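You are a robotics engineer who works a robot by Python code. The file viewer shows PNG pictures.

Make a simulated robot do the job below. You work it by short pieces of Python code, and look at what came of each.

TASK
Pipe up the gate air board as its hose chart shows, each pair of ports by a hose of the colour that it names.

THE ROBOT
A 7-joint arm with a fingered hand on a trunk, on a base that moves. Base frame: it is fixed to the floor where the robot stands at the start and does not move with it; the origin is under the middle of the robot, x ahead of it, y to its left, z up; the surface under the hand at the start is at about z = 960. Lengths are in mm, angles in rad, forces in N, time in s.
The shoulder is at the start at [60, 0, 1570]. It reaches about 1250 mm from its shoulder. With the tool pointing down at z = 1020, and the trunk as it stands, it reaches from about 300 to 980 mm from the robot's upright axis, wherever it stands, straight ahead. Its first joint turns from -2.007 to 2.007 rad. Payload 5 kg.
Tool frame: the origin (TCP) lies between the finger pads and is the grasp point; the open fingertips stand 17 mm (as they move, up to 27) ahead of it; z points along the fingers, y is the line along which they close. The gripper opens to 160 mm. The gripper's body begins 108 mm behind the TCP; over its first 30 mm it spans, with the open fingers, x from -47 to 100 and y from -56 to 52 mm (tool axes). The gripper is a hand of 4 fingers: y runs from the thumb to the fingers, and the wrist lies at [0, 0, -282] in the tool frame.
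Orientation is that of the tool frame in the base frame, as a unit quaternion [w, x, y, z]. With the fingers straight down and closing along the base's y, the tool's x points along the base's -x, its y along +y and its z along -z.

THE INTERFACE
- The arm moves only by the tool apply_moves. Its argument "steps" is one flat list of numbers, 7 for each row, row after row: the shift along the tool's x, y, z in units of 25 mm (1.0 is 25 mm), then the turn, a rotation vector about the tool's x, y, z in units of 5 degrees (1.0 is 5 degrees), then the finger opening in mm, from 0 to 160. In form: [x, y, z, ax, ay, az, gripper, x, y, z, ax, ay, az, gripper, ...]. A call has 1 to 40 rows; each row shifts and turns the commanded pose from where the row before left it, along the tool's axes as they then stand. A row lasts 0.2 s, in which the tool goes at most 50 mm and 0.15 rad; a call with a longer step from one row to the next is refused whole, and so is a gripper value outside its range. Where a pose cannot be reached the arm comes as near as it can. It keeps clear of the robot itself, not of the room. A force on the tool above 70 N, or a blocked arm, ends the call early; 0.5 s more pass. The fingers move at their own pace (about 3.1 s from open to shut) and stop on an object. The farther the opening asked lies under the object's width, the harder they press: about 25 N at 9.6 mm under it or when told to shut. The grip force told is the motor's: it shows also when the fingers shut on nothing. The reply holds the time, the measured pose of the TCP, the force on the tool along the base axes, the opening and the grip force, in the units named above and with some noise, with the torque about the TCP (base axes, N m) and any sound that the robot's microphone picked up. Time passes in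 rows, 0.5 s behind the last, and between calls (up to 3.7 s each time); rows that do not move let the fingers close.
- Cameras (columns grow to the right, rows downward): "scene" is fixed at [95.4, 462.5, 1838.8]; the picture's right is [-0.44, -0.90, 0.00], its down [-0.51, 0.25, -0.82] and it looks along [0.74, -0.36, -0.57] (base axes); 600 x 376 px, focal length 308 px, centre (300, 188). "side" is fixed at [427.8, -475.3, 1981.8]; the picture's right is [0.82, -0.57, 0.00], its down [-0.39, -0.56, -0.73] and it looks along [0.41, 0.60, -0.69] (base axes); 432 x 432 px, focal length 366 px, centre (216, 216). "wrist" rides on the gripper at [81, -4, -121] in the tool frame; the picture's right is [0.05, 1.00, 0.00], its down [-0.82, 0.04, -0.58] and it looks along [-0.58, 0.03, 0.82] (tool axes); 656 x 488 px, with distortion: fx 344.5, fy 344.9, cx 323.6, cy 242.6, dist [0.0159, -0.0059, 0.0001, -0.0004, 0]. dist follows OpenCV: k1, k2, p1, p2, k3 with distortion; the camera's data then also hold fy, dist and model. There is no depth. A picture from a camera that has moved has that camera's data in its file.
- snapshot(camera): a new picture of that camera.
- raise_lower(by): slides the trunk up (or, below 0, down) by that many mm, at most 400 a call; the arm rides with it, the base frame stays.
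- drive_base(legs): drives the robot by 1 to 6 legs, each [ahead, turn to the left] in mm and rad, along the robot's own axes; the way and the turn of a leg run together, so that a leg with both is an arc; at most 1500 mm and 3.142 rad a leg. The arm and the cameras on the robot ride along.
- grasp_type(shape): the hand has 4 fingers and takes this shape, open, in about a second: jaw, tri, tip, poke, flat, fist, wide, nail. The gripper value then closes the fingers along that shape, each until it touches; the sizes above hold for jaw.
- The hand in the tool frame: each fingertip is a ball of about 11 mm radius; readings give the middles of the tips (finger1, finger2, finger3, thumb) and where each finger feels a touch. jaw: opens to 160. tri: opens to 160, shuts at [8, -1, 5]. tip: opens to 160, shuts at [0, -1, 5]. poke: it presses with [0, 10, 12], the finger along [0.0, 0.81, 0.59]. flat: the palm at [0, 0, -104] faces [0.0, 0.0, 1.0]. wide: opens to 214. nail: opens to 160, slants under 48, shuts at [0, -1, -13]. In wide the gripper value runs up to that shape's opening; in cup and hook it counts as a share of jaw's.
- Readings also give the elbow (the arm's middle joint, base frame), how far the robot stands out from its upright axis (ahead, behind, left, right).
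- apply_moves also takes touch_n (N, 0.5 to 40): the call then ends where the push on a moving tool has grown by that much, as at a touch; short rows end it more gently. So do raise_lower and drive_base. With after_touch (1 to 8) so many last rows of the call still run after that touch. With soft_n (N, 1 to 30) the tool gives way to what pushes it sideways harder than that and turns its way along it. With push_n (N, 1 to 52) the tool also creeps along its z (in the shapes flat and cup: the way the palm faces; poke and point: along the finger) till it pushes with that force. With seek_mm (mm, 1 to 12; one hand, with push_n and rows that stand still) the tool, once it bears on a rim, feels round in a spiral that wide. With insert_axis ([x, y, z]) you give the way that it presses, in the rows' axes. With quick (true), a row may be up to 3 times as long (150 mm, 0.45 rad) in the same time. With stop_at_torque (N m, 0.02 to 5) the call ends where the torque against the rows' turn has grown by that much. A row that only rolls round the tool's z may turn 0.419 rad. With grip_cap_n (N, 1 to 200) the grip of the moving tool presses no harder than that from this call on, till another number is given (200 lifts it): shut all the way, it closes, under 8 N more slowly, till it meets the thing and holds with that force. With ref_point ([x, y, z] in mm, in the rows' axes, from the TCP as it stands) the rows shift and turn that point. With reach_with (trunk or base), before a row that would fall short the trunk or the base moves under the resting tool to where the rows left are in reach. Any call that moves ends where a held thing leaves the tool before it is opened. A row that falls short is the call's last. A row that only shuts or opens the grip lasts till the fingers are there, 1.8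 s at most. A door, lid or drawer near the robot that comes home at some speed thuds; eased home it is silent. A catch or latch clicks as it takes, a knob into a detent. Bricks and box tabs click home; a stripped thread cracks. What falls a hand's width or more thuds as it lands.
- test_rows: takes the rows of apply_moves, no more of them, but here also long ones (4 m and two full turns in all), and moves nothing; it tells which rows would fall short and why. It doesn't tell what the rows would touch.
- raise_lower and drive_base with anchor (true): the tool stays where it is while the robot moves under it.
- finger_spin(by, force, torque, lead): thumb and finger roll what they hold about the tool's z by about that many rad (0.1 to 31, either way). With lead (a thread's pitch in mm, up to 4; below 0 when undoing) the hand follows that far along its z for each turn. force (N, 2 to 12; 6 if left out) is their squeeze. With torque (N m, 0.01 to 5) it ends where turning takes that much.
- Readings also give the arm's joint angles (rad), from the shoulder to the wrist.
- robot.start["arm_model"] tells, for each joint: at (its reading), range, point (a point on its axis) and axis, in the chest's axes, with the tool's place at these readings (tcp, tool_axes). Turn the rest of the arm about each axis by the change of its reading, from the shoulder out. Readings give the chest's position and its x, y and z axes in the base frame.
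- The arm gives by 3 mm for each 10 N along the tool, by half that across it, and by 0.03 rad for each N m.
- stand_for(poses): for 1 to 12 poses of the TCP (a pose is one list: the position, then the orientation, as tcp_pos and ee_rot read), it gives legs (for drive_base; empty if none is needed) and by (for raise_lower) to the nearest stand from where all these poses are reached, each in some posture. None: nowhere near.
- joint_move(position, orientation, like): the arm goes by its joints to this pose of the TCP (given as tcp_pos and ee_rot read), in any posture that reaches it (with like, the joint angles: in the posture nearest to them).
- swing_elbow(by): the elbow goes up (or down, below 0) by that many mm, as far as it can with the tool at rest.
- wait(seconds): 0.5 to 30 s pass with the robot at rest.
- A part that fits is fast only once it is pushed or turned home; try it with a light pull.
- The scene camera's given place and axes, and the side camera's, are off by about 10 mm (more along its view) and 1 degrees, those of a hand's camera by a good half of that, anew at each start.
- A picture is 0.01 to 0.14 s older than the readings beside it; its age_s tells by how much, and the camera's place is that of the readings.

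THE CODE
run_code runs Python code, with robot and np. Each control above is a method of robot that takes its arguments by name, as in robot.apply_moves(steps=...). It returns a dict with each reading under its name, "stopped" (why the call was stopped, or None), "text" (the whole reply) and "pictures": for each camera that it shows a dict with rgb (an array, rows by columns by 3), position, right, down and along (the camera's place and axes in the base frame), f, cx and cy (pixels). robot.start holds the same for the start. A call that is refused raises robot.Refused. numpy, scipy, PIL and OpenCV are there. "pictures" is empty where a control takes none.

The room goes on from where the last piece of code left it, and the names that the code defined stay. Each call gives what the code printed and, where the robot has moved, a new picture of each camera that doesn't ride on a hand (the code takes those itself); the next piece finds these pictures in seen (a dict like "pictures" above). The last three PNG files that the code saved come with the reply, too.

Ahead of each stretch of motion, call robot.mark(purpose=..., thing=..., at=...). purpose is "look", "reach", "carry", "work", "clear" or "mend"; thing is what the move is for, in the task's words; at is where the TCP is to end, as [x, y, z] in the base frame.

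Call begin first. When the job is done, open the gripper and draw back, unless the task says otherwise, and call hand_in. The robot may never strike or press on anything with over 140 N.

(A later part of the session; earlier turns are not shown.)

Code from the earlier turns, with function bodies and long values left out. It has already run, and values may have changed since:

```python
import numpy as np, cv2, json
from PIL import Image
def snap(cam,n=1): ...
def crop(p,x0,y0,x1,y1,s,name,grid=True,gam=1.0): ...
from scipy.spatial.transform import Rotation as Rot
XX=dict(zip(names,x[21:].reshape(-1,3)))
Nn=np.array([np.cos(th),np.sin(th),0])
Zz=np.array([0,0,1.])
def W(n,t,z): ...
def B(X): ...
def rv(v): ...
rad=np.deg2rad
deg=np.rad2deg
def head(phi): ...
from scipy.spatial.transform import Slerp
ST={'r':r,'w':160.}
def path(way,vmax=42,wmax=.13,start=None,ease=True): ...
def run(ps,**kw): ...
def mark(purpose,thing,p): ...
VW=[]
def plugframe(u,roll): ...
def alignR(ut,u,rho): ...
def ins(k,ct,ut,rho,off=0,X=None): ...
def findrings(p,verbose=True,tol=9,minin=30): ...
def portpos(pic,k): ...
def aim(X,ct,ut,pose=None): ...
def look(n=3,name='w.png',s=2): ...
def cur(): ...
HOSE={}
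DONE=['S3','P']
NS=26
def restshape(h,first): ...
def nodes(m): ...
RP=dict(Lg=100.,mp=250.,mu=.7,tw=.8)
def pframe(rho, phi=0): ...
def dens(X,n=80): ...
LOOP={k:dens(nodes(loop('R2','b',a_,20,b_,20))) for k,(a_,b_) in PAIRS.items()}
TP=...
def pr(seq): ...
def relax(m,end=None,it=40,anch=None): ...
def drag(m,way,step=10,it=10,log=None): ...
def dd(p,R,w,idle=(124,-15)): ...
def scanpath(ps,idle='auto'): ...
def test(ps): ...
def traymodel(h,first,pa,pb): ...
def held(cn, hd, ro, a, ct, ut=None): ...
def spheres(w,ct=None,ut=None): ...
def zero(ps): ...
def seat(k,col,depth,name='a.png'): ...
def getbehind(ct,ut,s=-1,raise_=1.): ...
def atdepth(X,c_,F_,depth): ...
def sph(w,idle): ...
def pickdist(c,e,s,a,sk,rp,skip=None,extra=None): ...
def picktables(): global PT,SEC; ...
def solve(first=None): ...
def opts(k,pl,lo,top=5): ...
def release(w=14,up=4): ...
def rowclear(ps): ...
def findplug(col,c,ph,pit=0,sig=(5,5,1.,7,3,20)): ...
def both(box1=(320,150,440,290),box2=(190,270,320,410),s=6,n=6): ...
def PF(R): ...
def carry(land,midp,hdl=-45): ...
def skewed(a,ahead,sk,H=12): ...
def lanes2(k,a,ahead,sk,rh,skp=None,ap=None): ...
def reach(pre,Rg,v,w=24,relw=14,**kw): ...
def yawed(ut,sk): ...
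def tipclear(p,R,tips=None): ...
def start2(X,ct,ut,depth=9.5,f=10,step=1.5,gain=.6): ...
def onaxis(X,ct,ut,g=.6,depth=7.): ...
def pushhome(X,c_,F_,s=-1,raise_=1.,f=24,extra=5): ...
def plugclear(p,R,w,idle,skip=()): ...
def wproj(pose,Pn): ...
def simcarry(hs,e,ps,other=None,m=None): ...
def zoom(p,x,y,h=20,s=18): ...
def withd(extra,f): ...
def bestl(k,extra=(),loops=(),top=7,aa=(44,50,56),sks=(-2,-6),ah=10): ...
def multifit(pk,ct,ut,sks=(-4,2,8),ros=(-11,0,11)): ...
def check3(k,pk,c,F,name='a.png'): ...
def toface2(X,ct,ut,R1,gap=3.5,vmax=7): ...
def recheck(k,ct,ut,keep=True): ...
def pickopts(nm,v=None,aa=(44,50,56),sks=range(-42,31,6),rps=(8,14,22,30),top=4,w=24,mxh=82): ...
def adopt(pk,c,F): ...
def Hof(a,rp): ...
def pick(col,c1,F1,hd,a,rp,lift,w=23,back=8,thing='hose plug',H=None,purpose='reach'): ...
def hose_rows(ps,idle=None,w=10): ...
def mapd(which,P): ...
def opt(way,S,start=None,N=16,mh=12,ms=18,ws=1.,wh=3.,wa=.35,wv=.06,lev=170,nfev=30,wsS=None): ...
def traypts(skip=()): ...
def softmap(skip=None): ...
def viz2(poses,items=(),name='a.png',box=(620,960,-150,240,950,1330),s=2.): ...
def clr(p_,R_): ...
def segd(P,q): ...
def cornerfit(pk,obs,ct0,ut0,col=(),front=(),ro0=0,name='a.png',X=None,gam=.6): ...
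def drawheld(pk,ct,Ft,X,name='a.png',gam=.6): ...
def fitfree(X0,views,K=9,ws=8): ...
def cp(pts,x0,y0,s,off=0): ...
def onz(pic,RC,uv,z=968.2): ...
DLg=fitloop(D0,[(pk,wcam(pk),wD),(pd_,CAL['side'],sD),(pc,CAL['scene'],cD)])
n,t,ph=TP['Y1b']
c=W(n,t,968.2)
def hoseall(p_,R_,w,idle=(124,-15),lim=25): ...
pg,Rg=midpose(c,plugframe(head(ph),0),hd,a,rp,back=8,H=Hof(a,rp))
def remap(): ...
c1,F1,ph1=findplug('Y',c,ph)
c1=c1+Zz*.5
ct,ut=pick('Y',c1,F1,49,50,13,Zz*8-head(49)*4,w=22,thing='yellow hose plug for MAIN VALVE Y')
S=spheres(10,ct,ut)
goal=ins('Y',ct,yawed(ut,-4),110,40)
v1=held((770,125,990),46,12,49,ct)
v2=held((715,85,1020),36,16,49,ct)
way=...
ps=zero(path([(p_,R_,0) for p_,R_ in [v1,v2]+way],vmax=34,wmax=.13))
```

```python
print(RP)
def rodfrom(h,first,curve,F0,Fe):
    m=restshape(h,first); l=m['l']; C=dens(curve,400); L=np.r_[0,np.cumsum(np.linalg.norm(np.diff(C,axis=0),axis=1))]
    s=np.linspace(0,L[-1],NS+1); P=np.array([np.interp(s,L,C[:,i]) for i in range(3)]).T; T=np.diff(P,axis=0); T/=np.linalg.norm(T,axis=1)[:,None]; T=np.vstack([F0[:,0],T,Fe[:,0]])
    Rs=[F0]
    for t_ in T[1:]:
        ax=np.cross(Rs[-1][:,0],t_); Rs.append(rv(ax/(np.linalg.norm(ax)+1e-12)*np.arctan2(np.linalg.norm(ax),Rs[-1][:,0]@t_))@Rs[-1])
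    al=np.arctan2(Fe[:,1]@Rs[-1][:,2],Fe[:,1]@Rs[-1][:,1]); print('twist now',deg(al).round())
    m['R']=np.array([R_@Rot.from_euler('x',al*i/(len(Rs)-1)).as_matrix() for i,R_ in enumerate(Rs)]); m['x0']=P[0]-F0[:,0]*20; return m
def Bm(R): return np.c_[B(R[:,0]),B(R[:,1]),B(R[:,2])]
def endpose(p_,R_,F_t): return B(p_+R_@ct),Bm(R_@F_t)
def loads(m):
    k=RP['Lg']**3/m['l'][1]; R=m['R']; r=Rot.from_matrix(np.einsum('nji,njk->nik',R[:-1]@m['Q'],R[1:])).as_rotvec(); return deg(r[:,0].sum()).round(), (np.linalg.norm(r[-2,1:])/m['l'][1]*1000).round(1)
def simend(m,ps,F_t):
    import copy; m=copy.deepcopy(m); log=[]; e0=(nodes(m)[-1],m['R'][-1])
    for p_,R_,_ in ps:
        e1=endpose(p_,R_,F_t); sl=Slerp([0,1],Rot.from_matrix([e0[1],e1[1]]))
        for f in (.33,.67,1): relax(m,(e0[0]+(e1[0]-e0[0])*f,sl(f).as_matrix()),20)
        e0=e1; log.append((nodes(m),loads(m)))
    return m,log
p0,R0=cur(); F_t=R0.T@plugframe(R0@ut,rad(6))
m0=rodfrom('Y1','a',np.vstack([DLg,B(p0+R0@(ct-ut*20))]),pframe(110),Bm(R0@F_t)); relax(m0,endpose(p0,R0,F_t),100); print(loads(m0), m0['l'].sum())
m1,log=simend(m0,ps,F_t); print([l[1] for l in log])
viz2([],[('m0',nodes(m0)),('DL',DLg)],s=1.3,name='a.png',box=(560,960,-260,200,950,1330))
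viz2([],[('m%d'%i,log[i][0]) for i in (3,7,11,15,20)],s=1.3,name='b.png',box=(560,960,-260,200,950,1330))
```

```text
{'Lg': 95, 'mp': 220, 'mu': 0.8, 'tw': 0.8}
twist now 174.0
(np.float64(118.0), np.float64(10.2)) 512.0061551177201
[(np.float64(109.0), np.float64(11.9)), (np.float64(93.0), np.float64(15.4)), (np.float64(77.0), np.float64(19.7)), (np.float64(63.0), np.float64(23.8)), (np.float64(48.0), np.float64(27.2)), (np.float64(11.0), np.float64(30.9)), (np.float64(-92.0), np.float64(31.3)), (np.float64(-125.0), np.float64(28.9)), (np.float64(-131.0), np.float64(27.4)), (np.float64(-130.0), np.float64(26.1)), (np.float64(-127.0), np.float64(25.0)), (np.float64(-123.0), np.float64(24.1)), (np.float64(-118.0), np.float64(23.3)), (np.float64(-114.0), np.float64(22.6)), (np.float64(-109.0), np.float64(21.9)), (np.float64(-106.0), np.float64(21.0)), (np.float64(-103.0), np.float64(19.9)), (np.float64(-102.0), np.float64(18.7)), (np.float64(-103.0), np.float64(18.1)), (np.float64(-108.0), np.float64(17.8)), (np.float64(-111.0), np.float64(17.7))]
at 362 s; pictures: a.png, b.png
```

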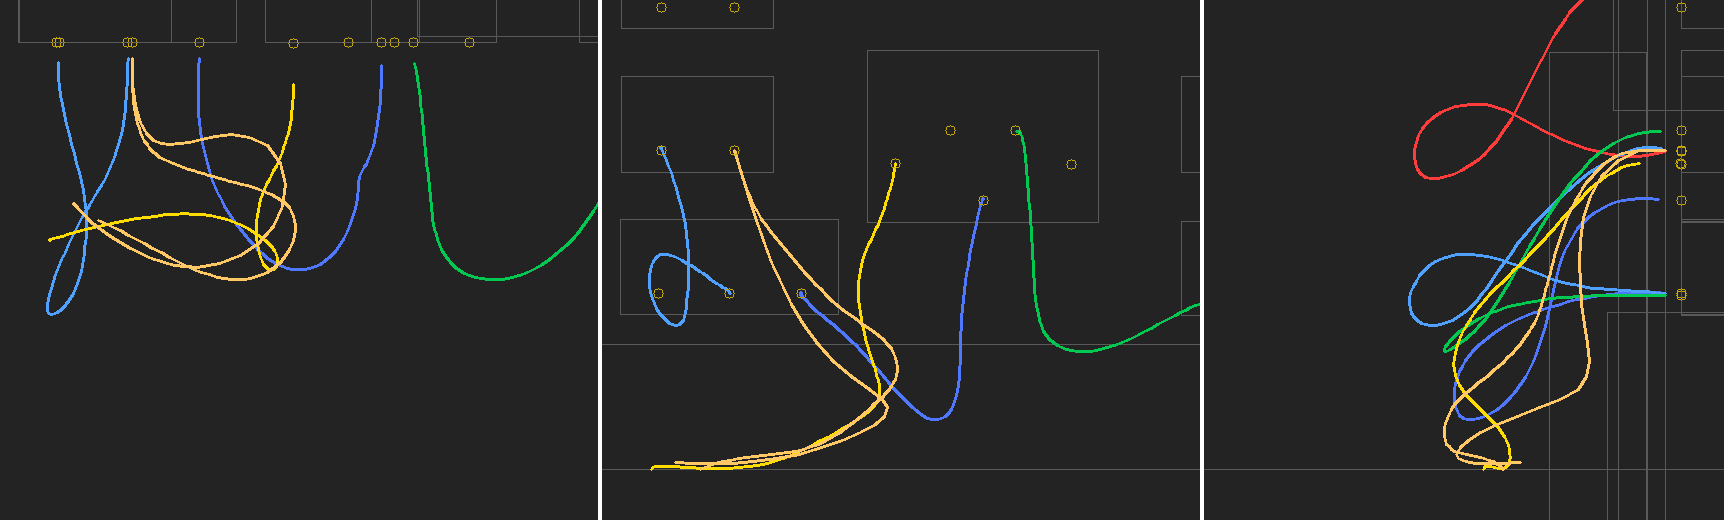

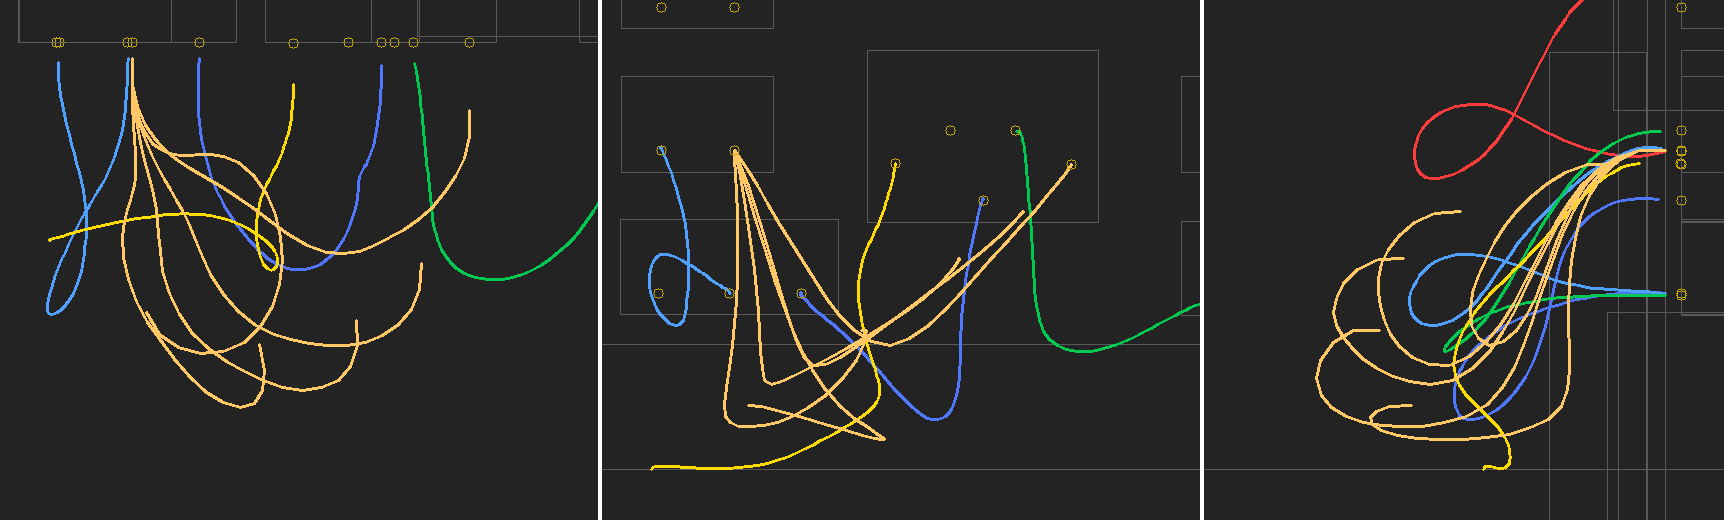

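```python
import copy
m2=copy.deepcopy(rodfrom('Y1','a',np.vstack([DLg,B(p0+R0@(ct-ut*20))]),pframe(110),Bm(R0@F_t)))
m2['R']=np.array([R_@Rot.from_euler('x',-2*np.pi*i/(len(m2['R'])-1)).as_matrix() for i,R_ in enumerate(m2['R'])]); relax(m2,endpose(p0,R0,F_t),150); print('other branch',loads(m2))
m3,log3=simend(m2,ps,F_t); print([float(l[1][0]) for l in log3])
# history: tray shape, first end dragged to DO while the other stays pinned near its place
mh=traymodel('Y1','a',(814,82,66),(763,63,36))
for c_,hd_,ro_ in [((760,96,999),40,8),((720,96,1012),36,18),((730,106,1065),30,50),((760,103,1119),15,80),((826,103,1174),0,100),((915,98,1214),0,108)]:
    mh=drag(mh,[(c_,pframe(ro_,hd_))],step=16,it=8)
print('history',loads(mh),nodes(mh)[-1].round(),mh['R'][-1].round(2))
e1=endpose(p0,R0,F_t); e0=(nodes(mh)[-1],mh['R'][-1]); sl=Slerp([0,1],Rot.from_matrix([e0[1],e1[1]])); print(deg(Rot.from_matrix(e0[1].T@e1[1]).as_rotvec()).round())
for f in np.linspace(0,1,12)[1:]: relax(mh,(e0[0]+(e1[0]-e0[0])*f,sl(f).as_matrix()),25)
print(loads(mh))
viz2([],[('XL',nodes(m2)),('DL',DLg),('BT',nodes(m3)),('LR',nodes(mh))],s=1.3,name='a.png',box=(560,960,-260,200,950,1330))
```

```text
twist now 174.0
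other branch (np.float64(-32.0), np.float64(5.7))
[-32.0, -24.0, 49.0, 79.0, 101.0, 120.0, 136.0, 146.0, 153.0, 158.0, 161.0, 162.0, 164.0, 164.0, 164.0, 162.0, 159.0, 152.0, 146.0, 142.0, 140.0]
history (np.float64(125.0), np.float64(2.2)) [932. 152. 968.] [[ 0.94 -0.17 -0.31]
 [ 0.35  0.52  0.78]
 [ 0.03 -0.84  0.55]]
[ 63. -10.  22.]
(np.float64(117.0), np.float64(10.2))
at 362 s; pictures: a.png
```

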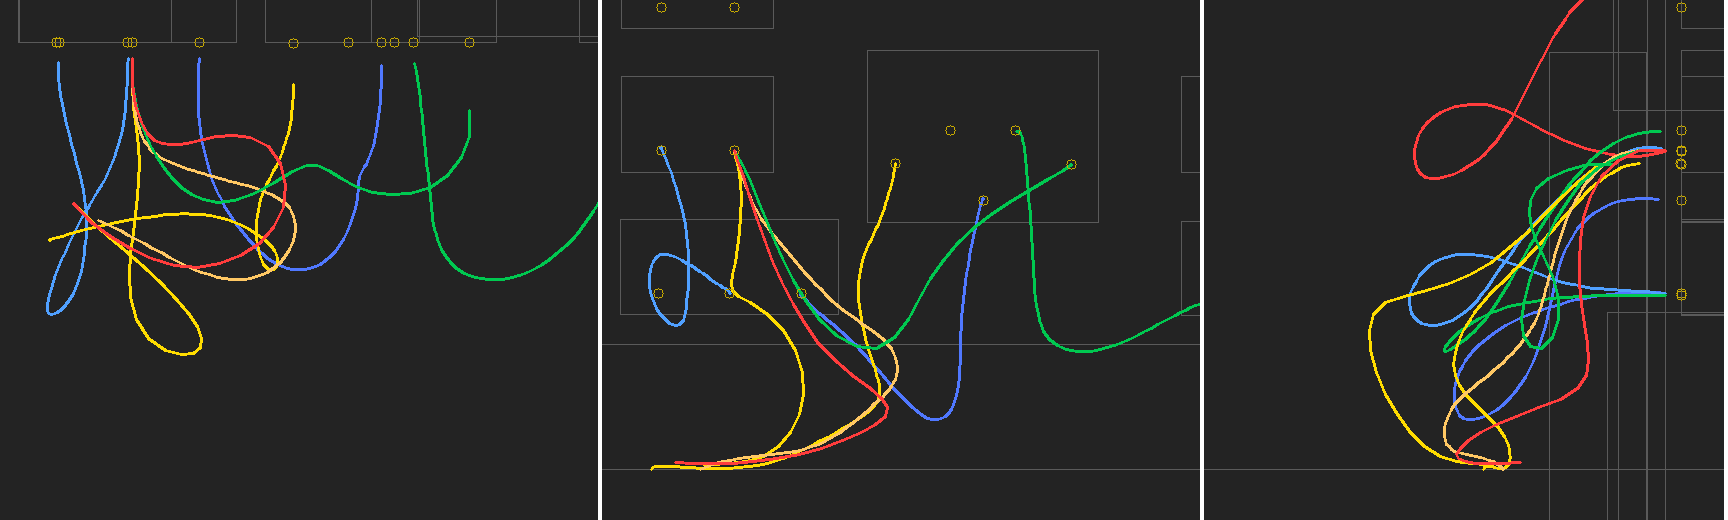

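```python
mark('carry','yellow hose plug to MAIN VALVE Y',ins('Y',ct,ut,110,0)[0])
ct0,ut0=ct.copy(),ut.copy(); oldpk=VW[-1]
r=run(ps,grip_cap_n=17)
pk=look(8); p,R=pk['tcp']; c,F=p+R@ct,R@ST['Ft']; X,ct,ut=check3('Y',pk,c,F)
pc=snap('scene',6); pd_=snap('side',6)
Image.fromarray(np.hstack([crop(pc,190,150,360,320,5.3,None,gam=.8),crop(pd_,120,170,290,340,5.3,None,gam=.8)])).save('b.png')
```

```text
t 366.5 stop None ntz [ 872.6 -164.9 1204.6] F [-0.3 -0.5 -0.6] M [0.03, -0.02, 0.0] w 5.2 gf 7.7 q [0.347, 1.204, 0.115, 1.449, -1.37, -1.658, 0.609]
    fingertips: [[30.2, 94.2, 4.4], [-1.1, 12.4, -11.4], [-29.8, 94.6, 4.4], [0.4, -17.8, -13.3]] | touch: [-, [2.2, 6.3, -2.1], -, [1.8, -9.7, -3.4]] | joints allow a turn about the tool's z of: [2.269, -3.665]
port Y [ 927.1 -161.2 1204.1] shift [ 0.1 -0.   0.5] ['A', 'CAP']
ring shift [0.13 0.16] n 17 med 0.02
fine plug [ 873.  -162.5 1201.1] phi,pitch,roll [ -1.   -0.9 101. ] n 94 med 0.15 sd [0.3 0.2 0.1 0.2 0.3 0.4]
in hand: a 53.5 skew -4.4 ahead 6.3 below 11.7
pin tip - port (n,t,z) [-27.7  -1.9  -3.6] yaw,pitch -1.0 -0.9
at 367 s; pictures: scene, side, w.png, a.png, b.png
```

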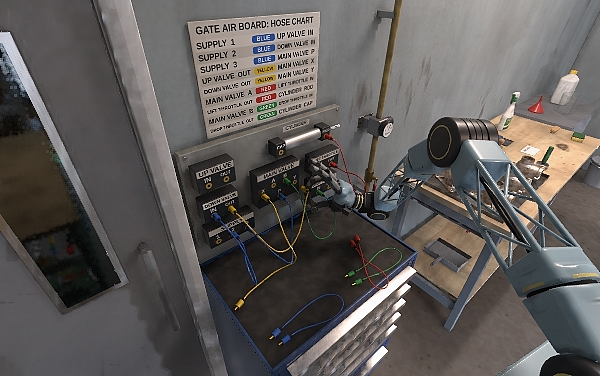

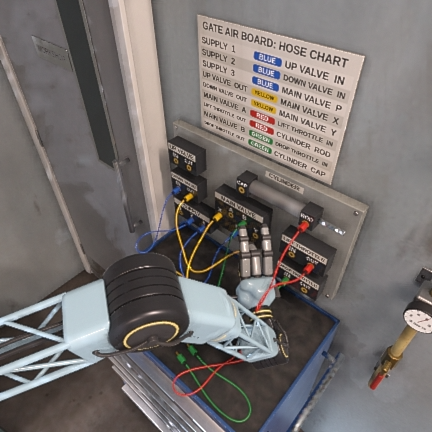

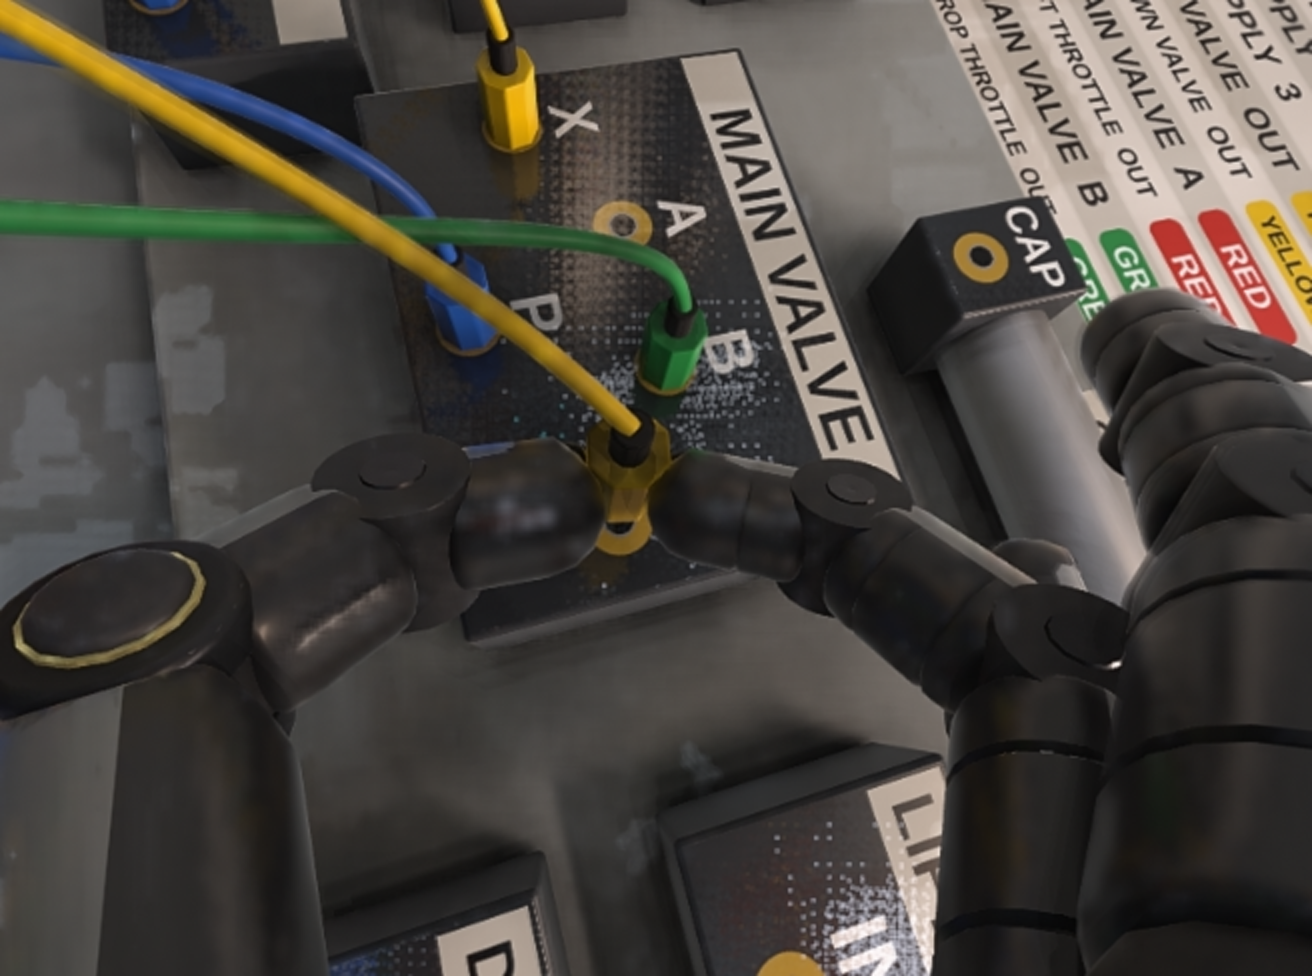

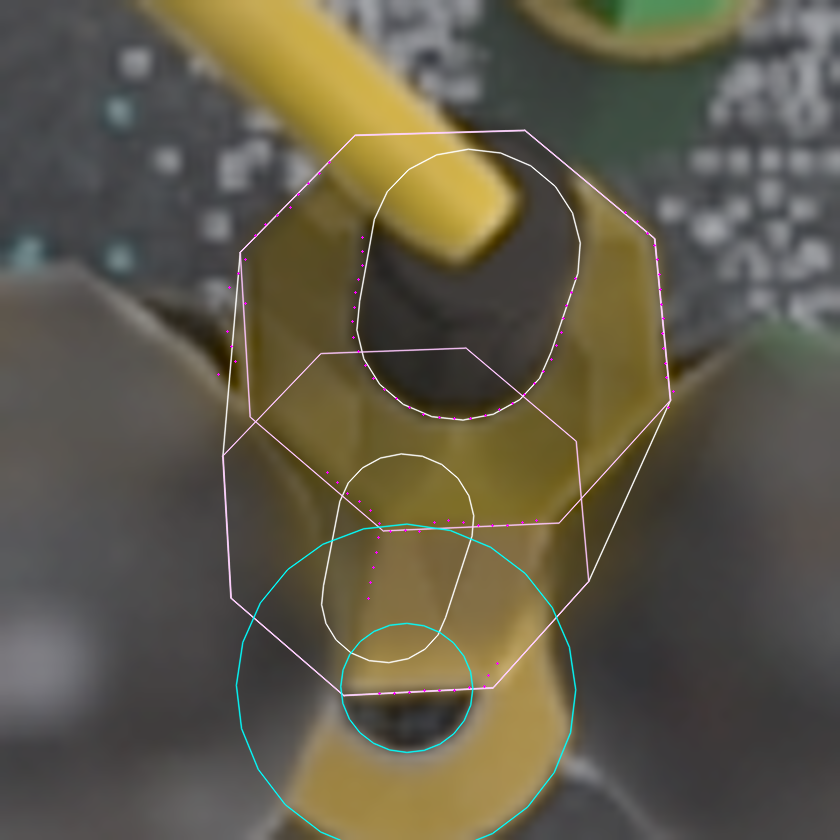

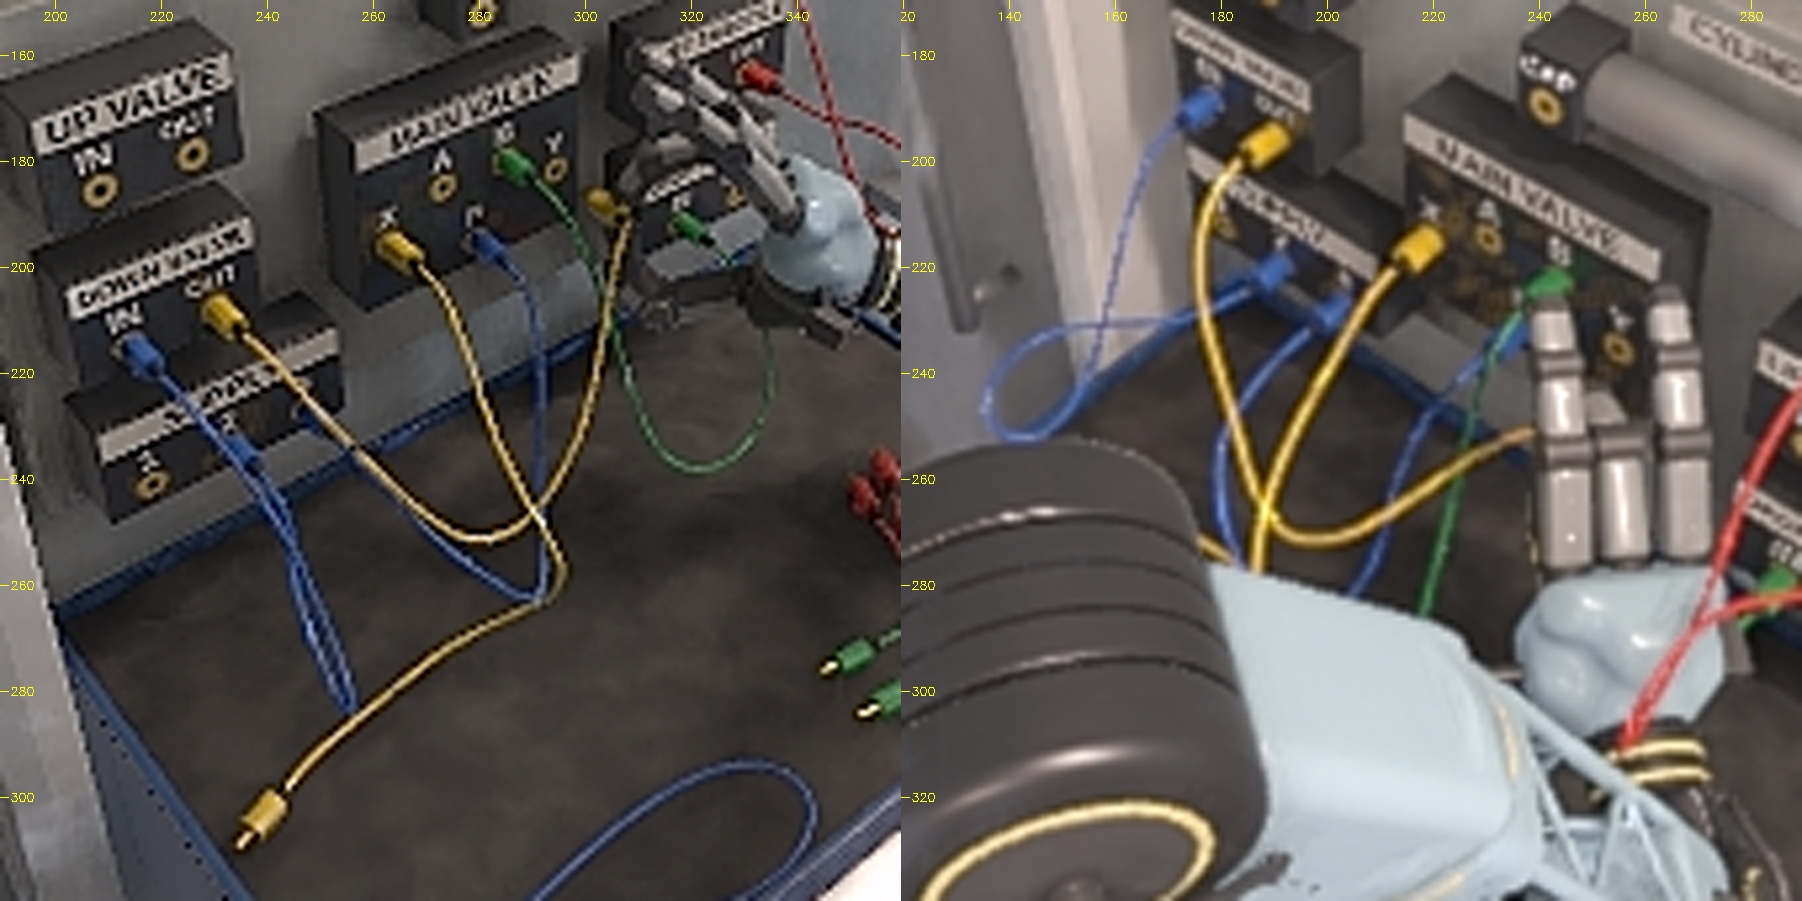

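```python
R1=alignR(ut,Nn,110); q=X+Nn*9.3-R1@(ct+ut*26.4); print(dd(q,R1,10,None),tipclear(q,R1), dd(q,R1,10)[0])
toface2(X,ct,ut,R1,gap=3.5)
X,ct2,ut2=recheck('Y',ct,ut)
```

```text
([(8, 'nails', 'MAIN'), (12, 'f3', 'LIFT')], [(6, 'body', 'BT'), (15, 'body', 'LR')]) [(35.3, 'MAIN', array([ 882., -169., 1301.])), (11.8, 'MAIN', array([ 930., -205., 1294.]))] [(8, 'nails', 'MAIN'), (13, 'f3', 'CYL')]
t 368.8 stop None ntz [ 897.  -162.2 1207.3] F [ 0.7  0.  -0.5] M [0.02, 0.01, 0.0] w 5.2 gf 7.9 q [0.33, 1.232, 0.122, 1.365, -1.367, -1.646, 0.644]
    fingertips: [[30.8, 94.9, 4.3], [-1.1, 12.4, -11.4], [-29.8, 94.6, 4.4], [0.4, -17.8, -13.3]] | touch: [-, [1.8, 6.1, -1.2], -, [2.6, -10.5, -2.0]] | joints allow a turn about the tool's z of: [2.269, -3.84]
port Y [ 927.2 -160.1 1203.9] shift [0.1 1.  0.3] ['A', 'CAP']
ring hidden 10
fine plug [ 897.2 -159.7 1204.8] phi,pitch,roll [-0.4  0.7 99.7] n 98 med 0.27 sd [0.3 0.2 0.1 0.2 0.3 0.5]
in hand: a 53.4 skew -3.7 ahead 6.1 below 11.7
pin tip - port (n,t,z) [-3.6  0.2  1.2] yaw,pitch -0.4 0.7
plug moved in hand by 0.4 | old plug pose: pin tip - port (n,t,z) [-3.4  0.3  0.8] yaw,pitch -0.3 0.1
at 369 s; pictures: scene, side, a.png
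```

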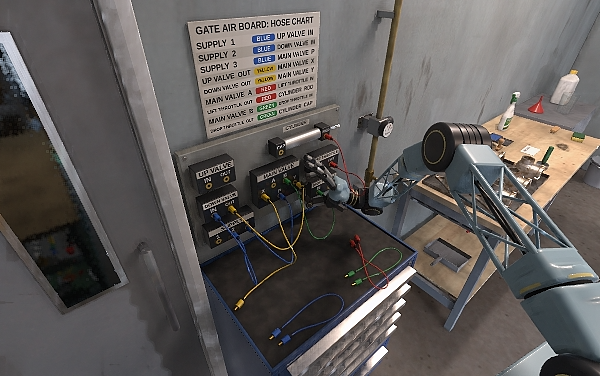

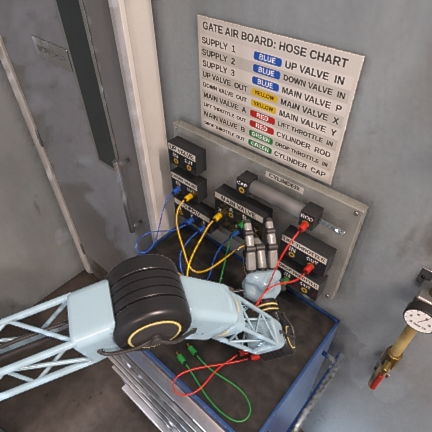

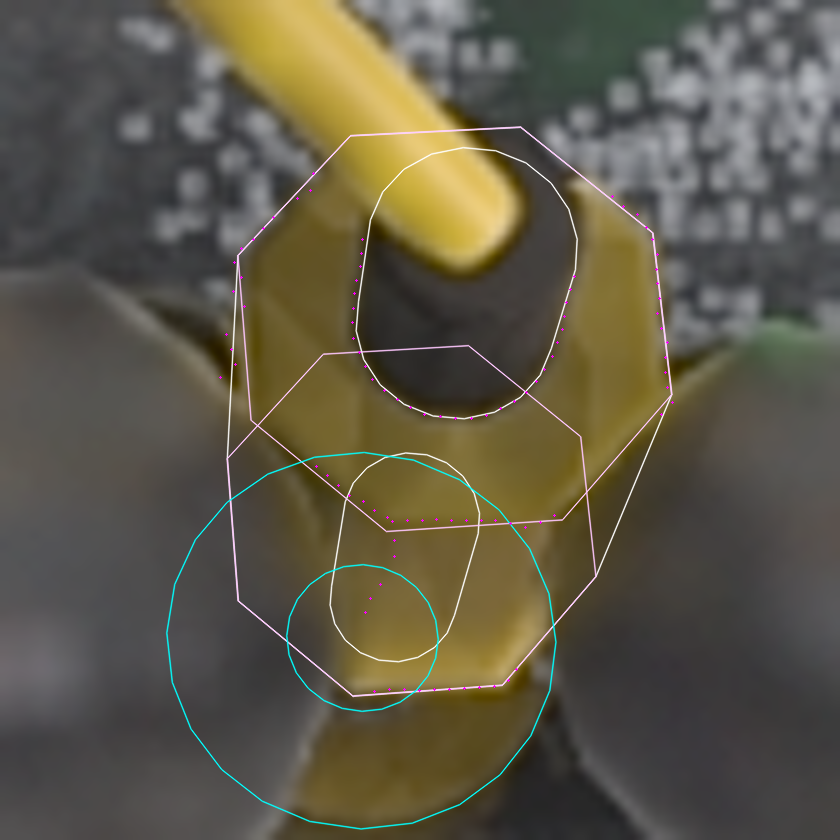

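```python
mark('work','yellow hose plug into MAIN VALVE Y',cur()[0]+Nn*20)
dep=start2(X,ct,ut,depth=9.3)
pk=look(8,None); findrings(pk,False); X=portpos(pk,'Y'); aim(X,ct,ut); drawheld(pk,ct,ST['Ft'],X)
```

```text
t 371.0 stop None ntz [ 908.6 -163.4 1206.8] F [-5.7  1.2 -1.9] M [-0.04, 0.06, 0.01] w 5.0 gf 16.8 q [0.323, 1.248, 0.122, 1.321, -1.367, -1.635, 0.667]
    fingertips: [[30.8, 94.9, 4.3], [-1.1, 12.4, -11.4], [-29.8, 94.6, 4.4], [0.4, -17.8, -13.3]] | touch: [-, [3.1, 5.6, -0.8], -, [0.3, -10.3, -1.5]] | joints allow a turn about the tool's z of: [2.269, -3.84]
depth about 7.2
port Y [ 926.7 -160.3 1204.9] shift [-0.4  0.9  1.3] ['A', 'CAP']
pin tip - port (n,t,z) [ 7.4 -0.8 -0.2] yaw,pitch -0.1 0.3
at 371 s; pictures: scene, side, a.png
```

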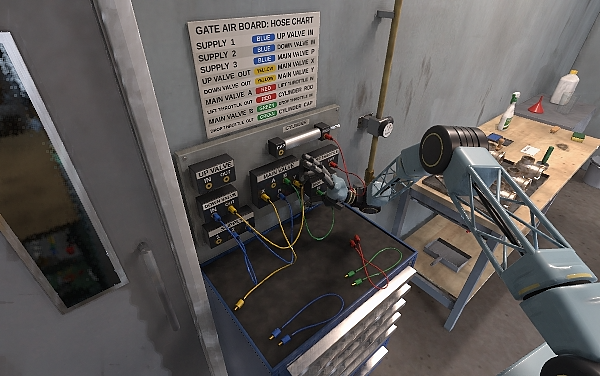

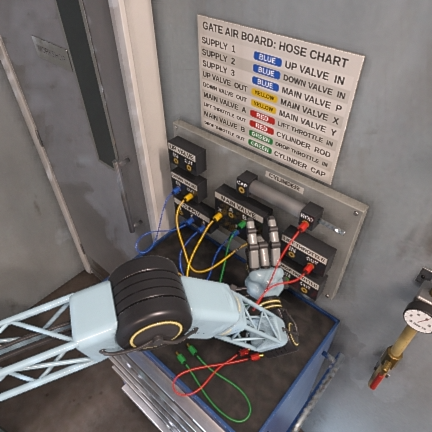

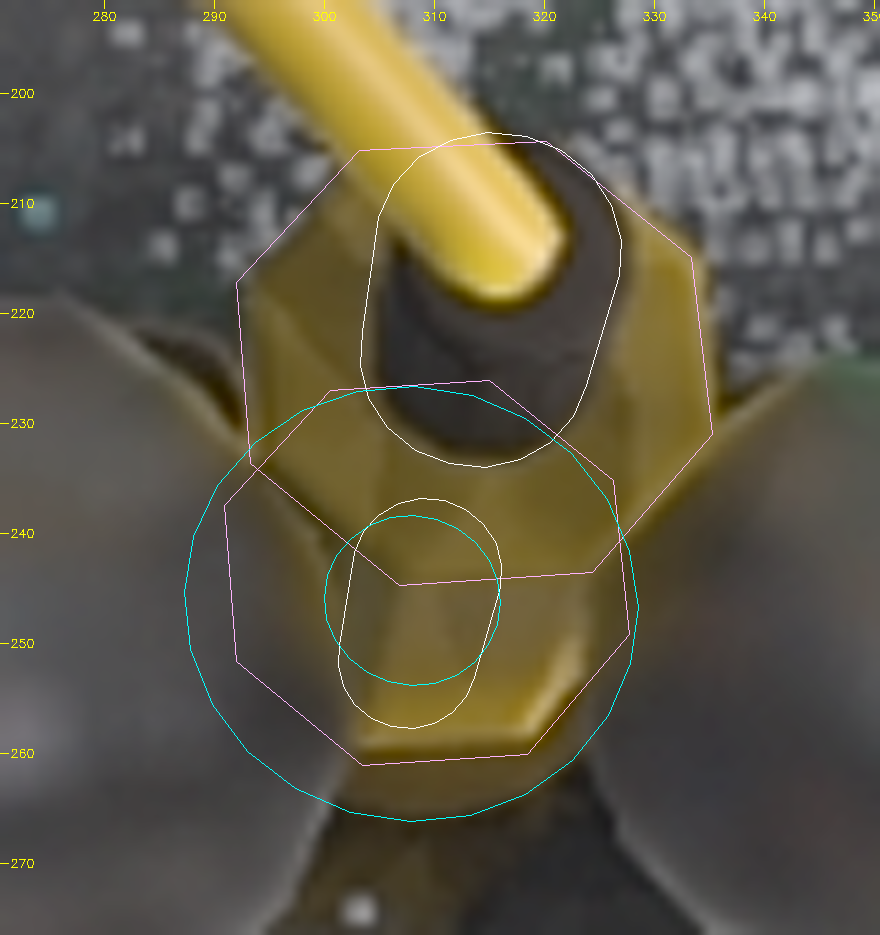

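```python
gb=getbehind(ct,ut); print(scanpath(gb))
run(gb,grip_cap_n=17)
X,c_,F_=seat('Y','Y',6.8)
```

```text
shift [-22.2   5.2  -0.7]
[(7, 'body', 'BT', 0), (8, 'body', 'LR', 3), (11, 'nails', 'MAIN', 0), (16, 'f3', 'CYL', 0), (33, 'nails', 'plugB', 3)]
t 373.4 stop None ntz [ 889.1 -158.2 1206.2] F [ 0.  -0.2  0.4] M [-0.03, 0.01, 0.0] w 5.2 gf 0.1 q [0.33, 1.222, 0.119, 1.395, -1.37, -1.653, 0.62]
    fingertips: [[29.6, 124.1, -14.1], [0.3, 12.9, -12.0], [-29.8, 122.3, -11.9], [-0.6, -15.2, -13.8]] | joints allow a turn about the tool's z of: [2.269, -3.665]
port Y [ 927.1 -161.4 1204.3] shift [-0.  -0.2  0.6] ['A', 'CAP']
fine plug [ 908.6 -160.1 1203.6] phi,pitch,roll [-2.2  0.9 10. ] n 46 med 0.12 sd [0.8 0.4 0.2 0.2 0.3 1.2]
tip-port [ 7.9  0.2 -0.2] back face in tool [-7.2 -1.3  4.2] pinch y 0.3
at 374 s; pictures: scene, side, w.png, a.png
```

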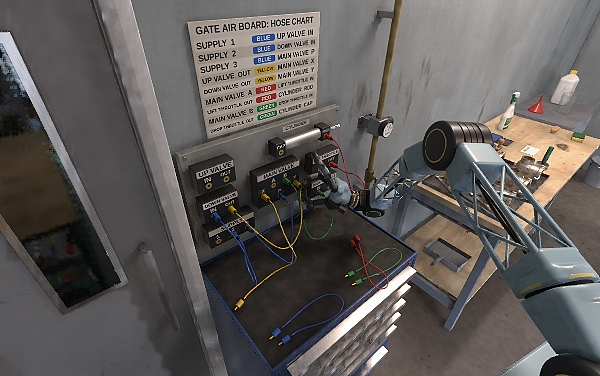

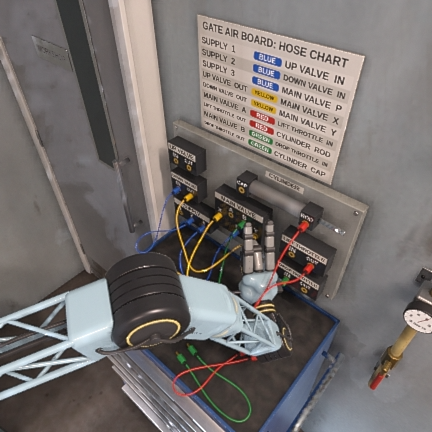

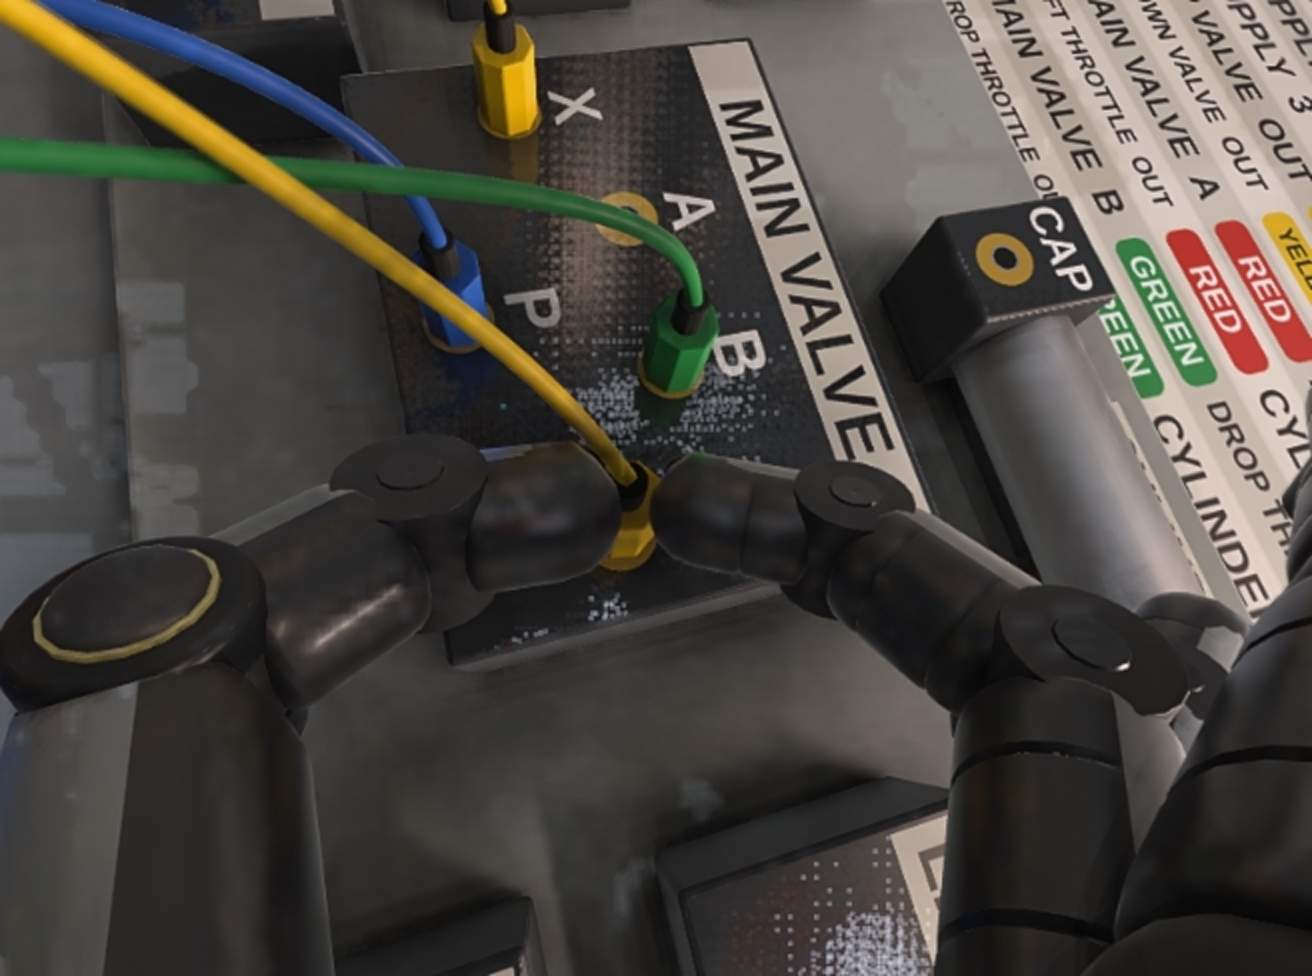

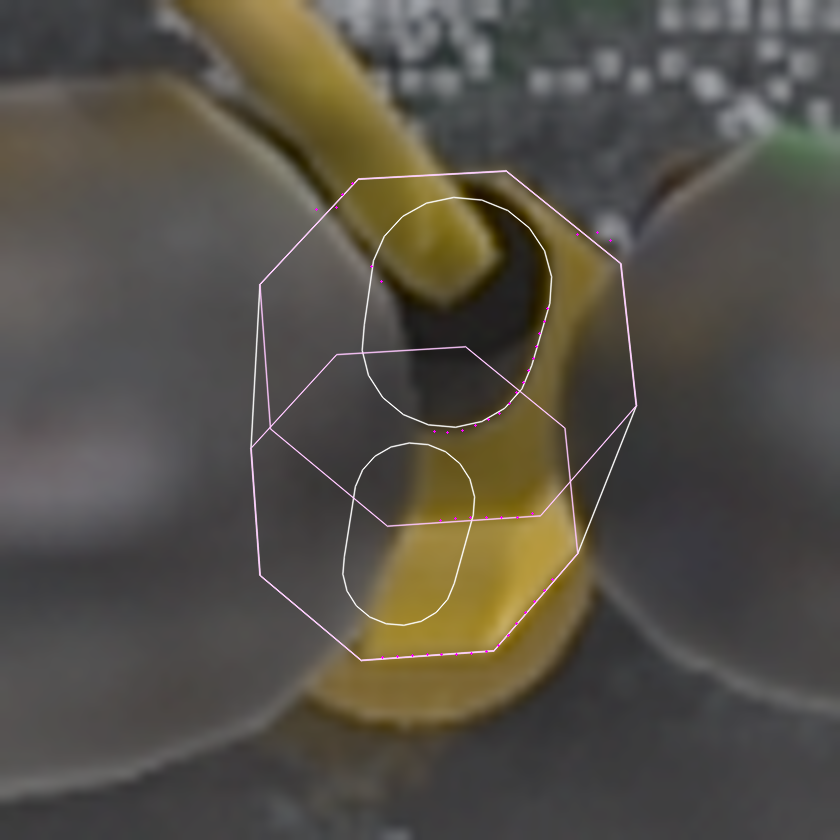

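```python
c2=atdepth(X,c_,F_,6.8)
ok=pushhome(X,c2,F_); print(ok); look(3,'w.png');
```

```text
gap 1.2 side [-0.   2.2 -0.7] axis [-0.   0.8  0.3] push 13.6
t 376.4 stop None ntz [ 897.7 -158.2 1206.7] F [-13.2   1.6  -2.5] M [-0.01, 0.14, -0.05] w 6.3 gf 0.2 q [0.323, 1.234, 0.12, 1.363, -1.365, -1.642, 0.642]
    fingertips: [[29.5, 124.0, -15.3], [0.3, 12.9, -12.0], [-29.8, 122.3, -11.9], [-0.6, -15.2, -13.8]] | touch: [-, -, -, [-7.3, -7.9, -2.8]] | joints allow a turn about the tool's z of: [2.269, -3.84] | heard: snap
True
at 376 s; pictures: scene, side, w.png
```

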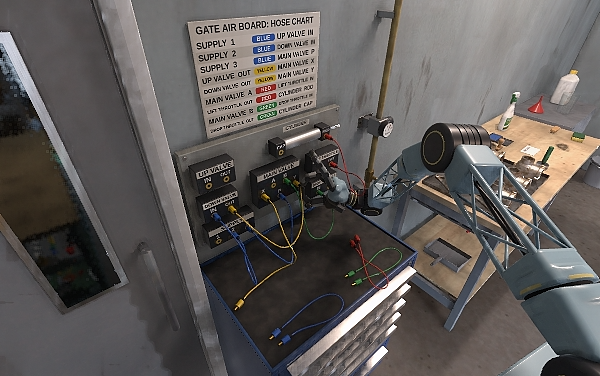

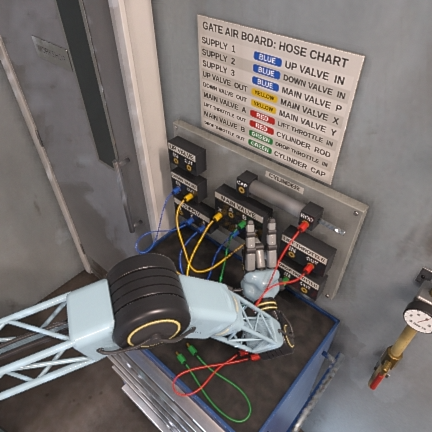

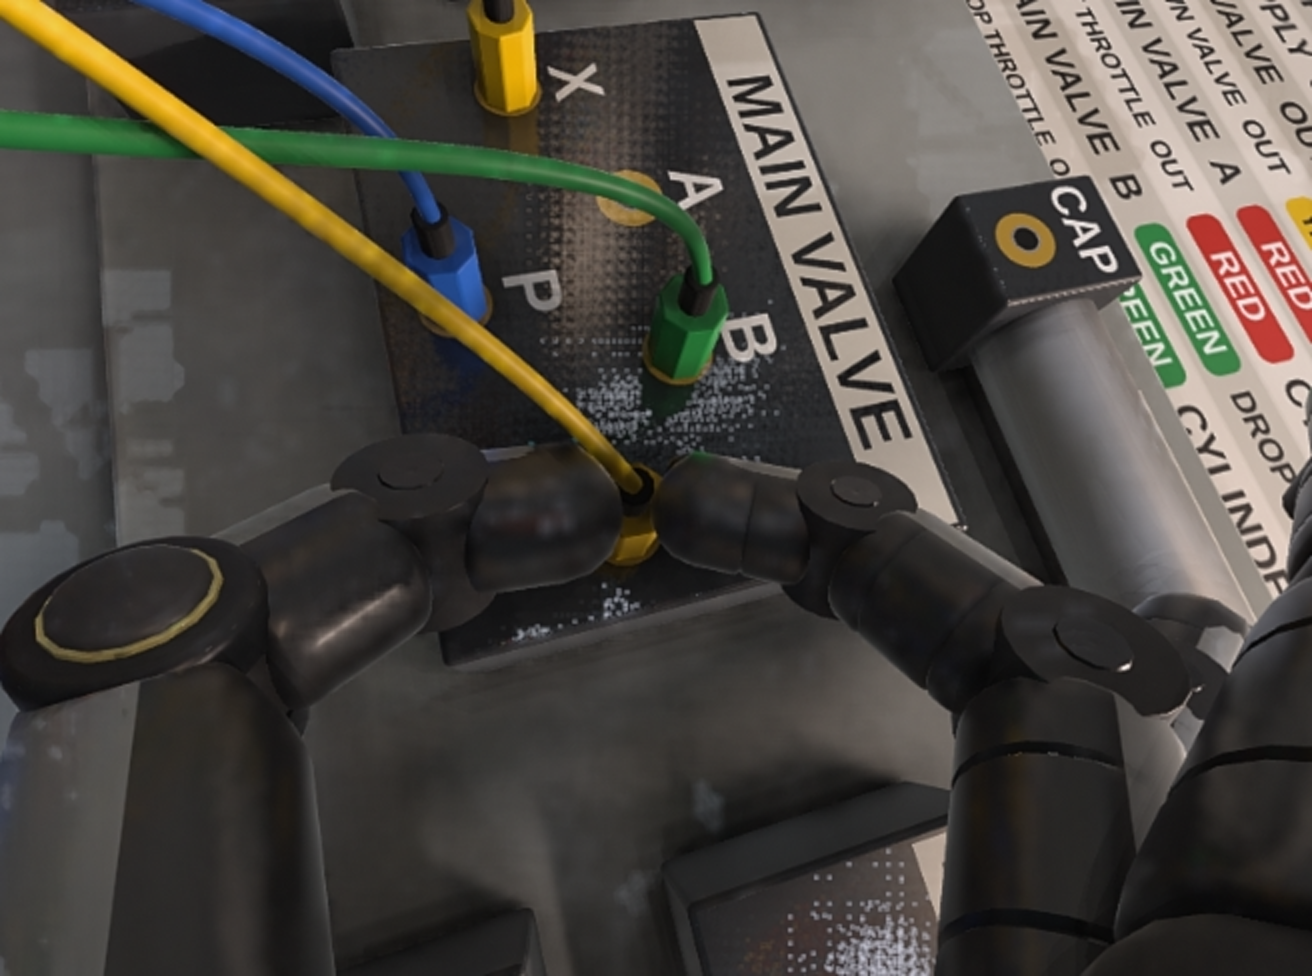

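```python
DONE.append('Y')
pk=VW[-1]; pc=snap('scene',10); pd_=snap('side',10)
Image.fromarray(np.hstack([crop(pc,205,175,335,315,7,None,gam=.8),crop(pd_,140,180,270,320,7,None,gam=.8)])).save('a.png')
print(LOOP.keys(), {k:v[::max(1,len(v)//6)].round().tolist() for k,v in LOOP.items()})
```

```text
dict_keys(['SU', 'SD', 'DY', 'UX', 'AL', 'LR', 'BT', 'TC', 'SP']) {'SU': [[915.0, 157.0, 1104.0], [833.0, 165.0, 1118.0], [761.0, 179.0, 1153.0], [713.0, 139.0, 1194.0], [776.0, 126.0, 1236.0], [835.0, 146.0, 1290.0], [908.0, 154.0, 1324.0]], 'SD': [[915.0, 102.0, 1104.0], [849.0, 108.0, 1110.0], [778.0, 144.0, 1132.0], [719.0, 163.0, 1105.0], [751.0, 138.0, 1084.0], [813.0, 136.0, 1157.0], [906.0, 155.0, 1217.0]], 'DY': [[915.0, 98.0, 1214.0], [840.0, 78.0, 1191.0], [788.0, 38.0, 1142.0], [760.0, -21.0, 1096.0], [792.0, -86.0, 1129.0], [837.0, -134.0, 1177.0], [908.0, -162.0, 1204.0]], 'UX': [[915.0, 98.0, 1324.0], [839.0, 101.0, 1295.0], [784.0, 116.0, 1235.0], [738.0, 108.0, 1173.0], [765.0, 37.0, 1167.0], [828.0, -8.0, 1191.0], [907.0, -26.0, 1204.0]], 'AL': [[915.0, -68.0, 1230.0], [838.0, -82.0, 1205.0], [783.0, -109.0, 1150.0], [753.0, -160.0, 1099.0], [786.0, -222.0, 1133.0], [835.0, -262.0, 1185.0], [908.0, -284.0, 1214.0]], 'LR': [[915.0, -343.0, 1213.0], [829.0, -330.0, 1225.0], [759.0, -313.0, 1249.0], [727.0, -301.0, 1196.0], [793.0, -298.0, 1233.0], [834.0, -301.0, 1310.0], [902.0, -305.0, 1346.0]], 'BT': [[915.0, -284.0, 1103.0], [828.0, -271.0, 1100.0], [760.0, -222.0, 1078.0], [750.0, -157.0, 1061.0], [795.0, -132.0, 1113.0], [845.0, -127.0, 1193.0], [905.0, -120.0, 1229.0]], 'TC': [[915.0, -343.0, 1103.0], [848.0, -307.0, 1119.0], [822.0, -233.0, 1141.0], [776.0, -182.0, 1176.0], [804.0, -170.0, 1248.0], [844.0, -126.0, 1305.0], [907.0, -103.0, 1345.0]], 'SP':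 [[915.0, 47.0, 1104.0], [829.0, 39.0, 1094.0], [768.0, 1.0, 1060.0], [759.0, -51.0, 1008.0], [813.0, -75.0, 1052.0], [838.0, -84.0, 1138.0], [902.0, -93.0, 1177.0]]}
at 376 s; pictures: a.png
```

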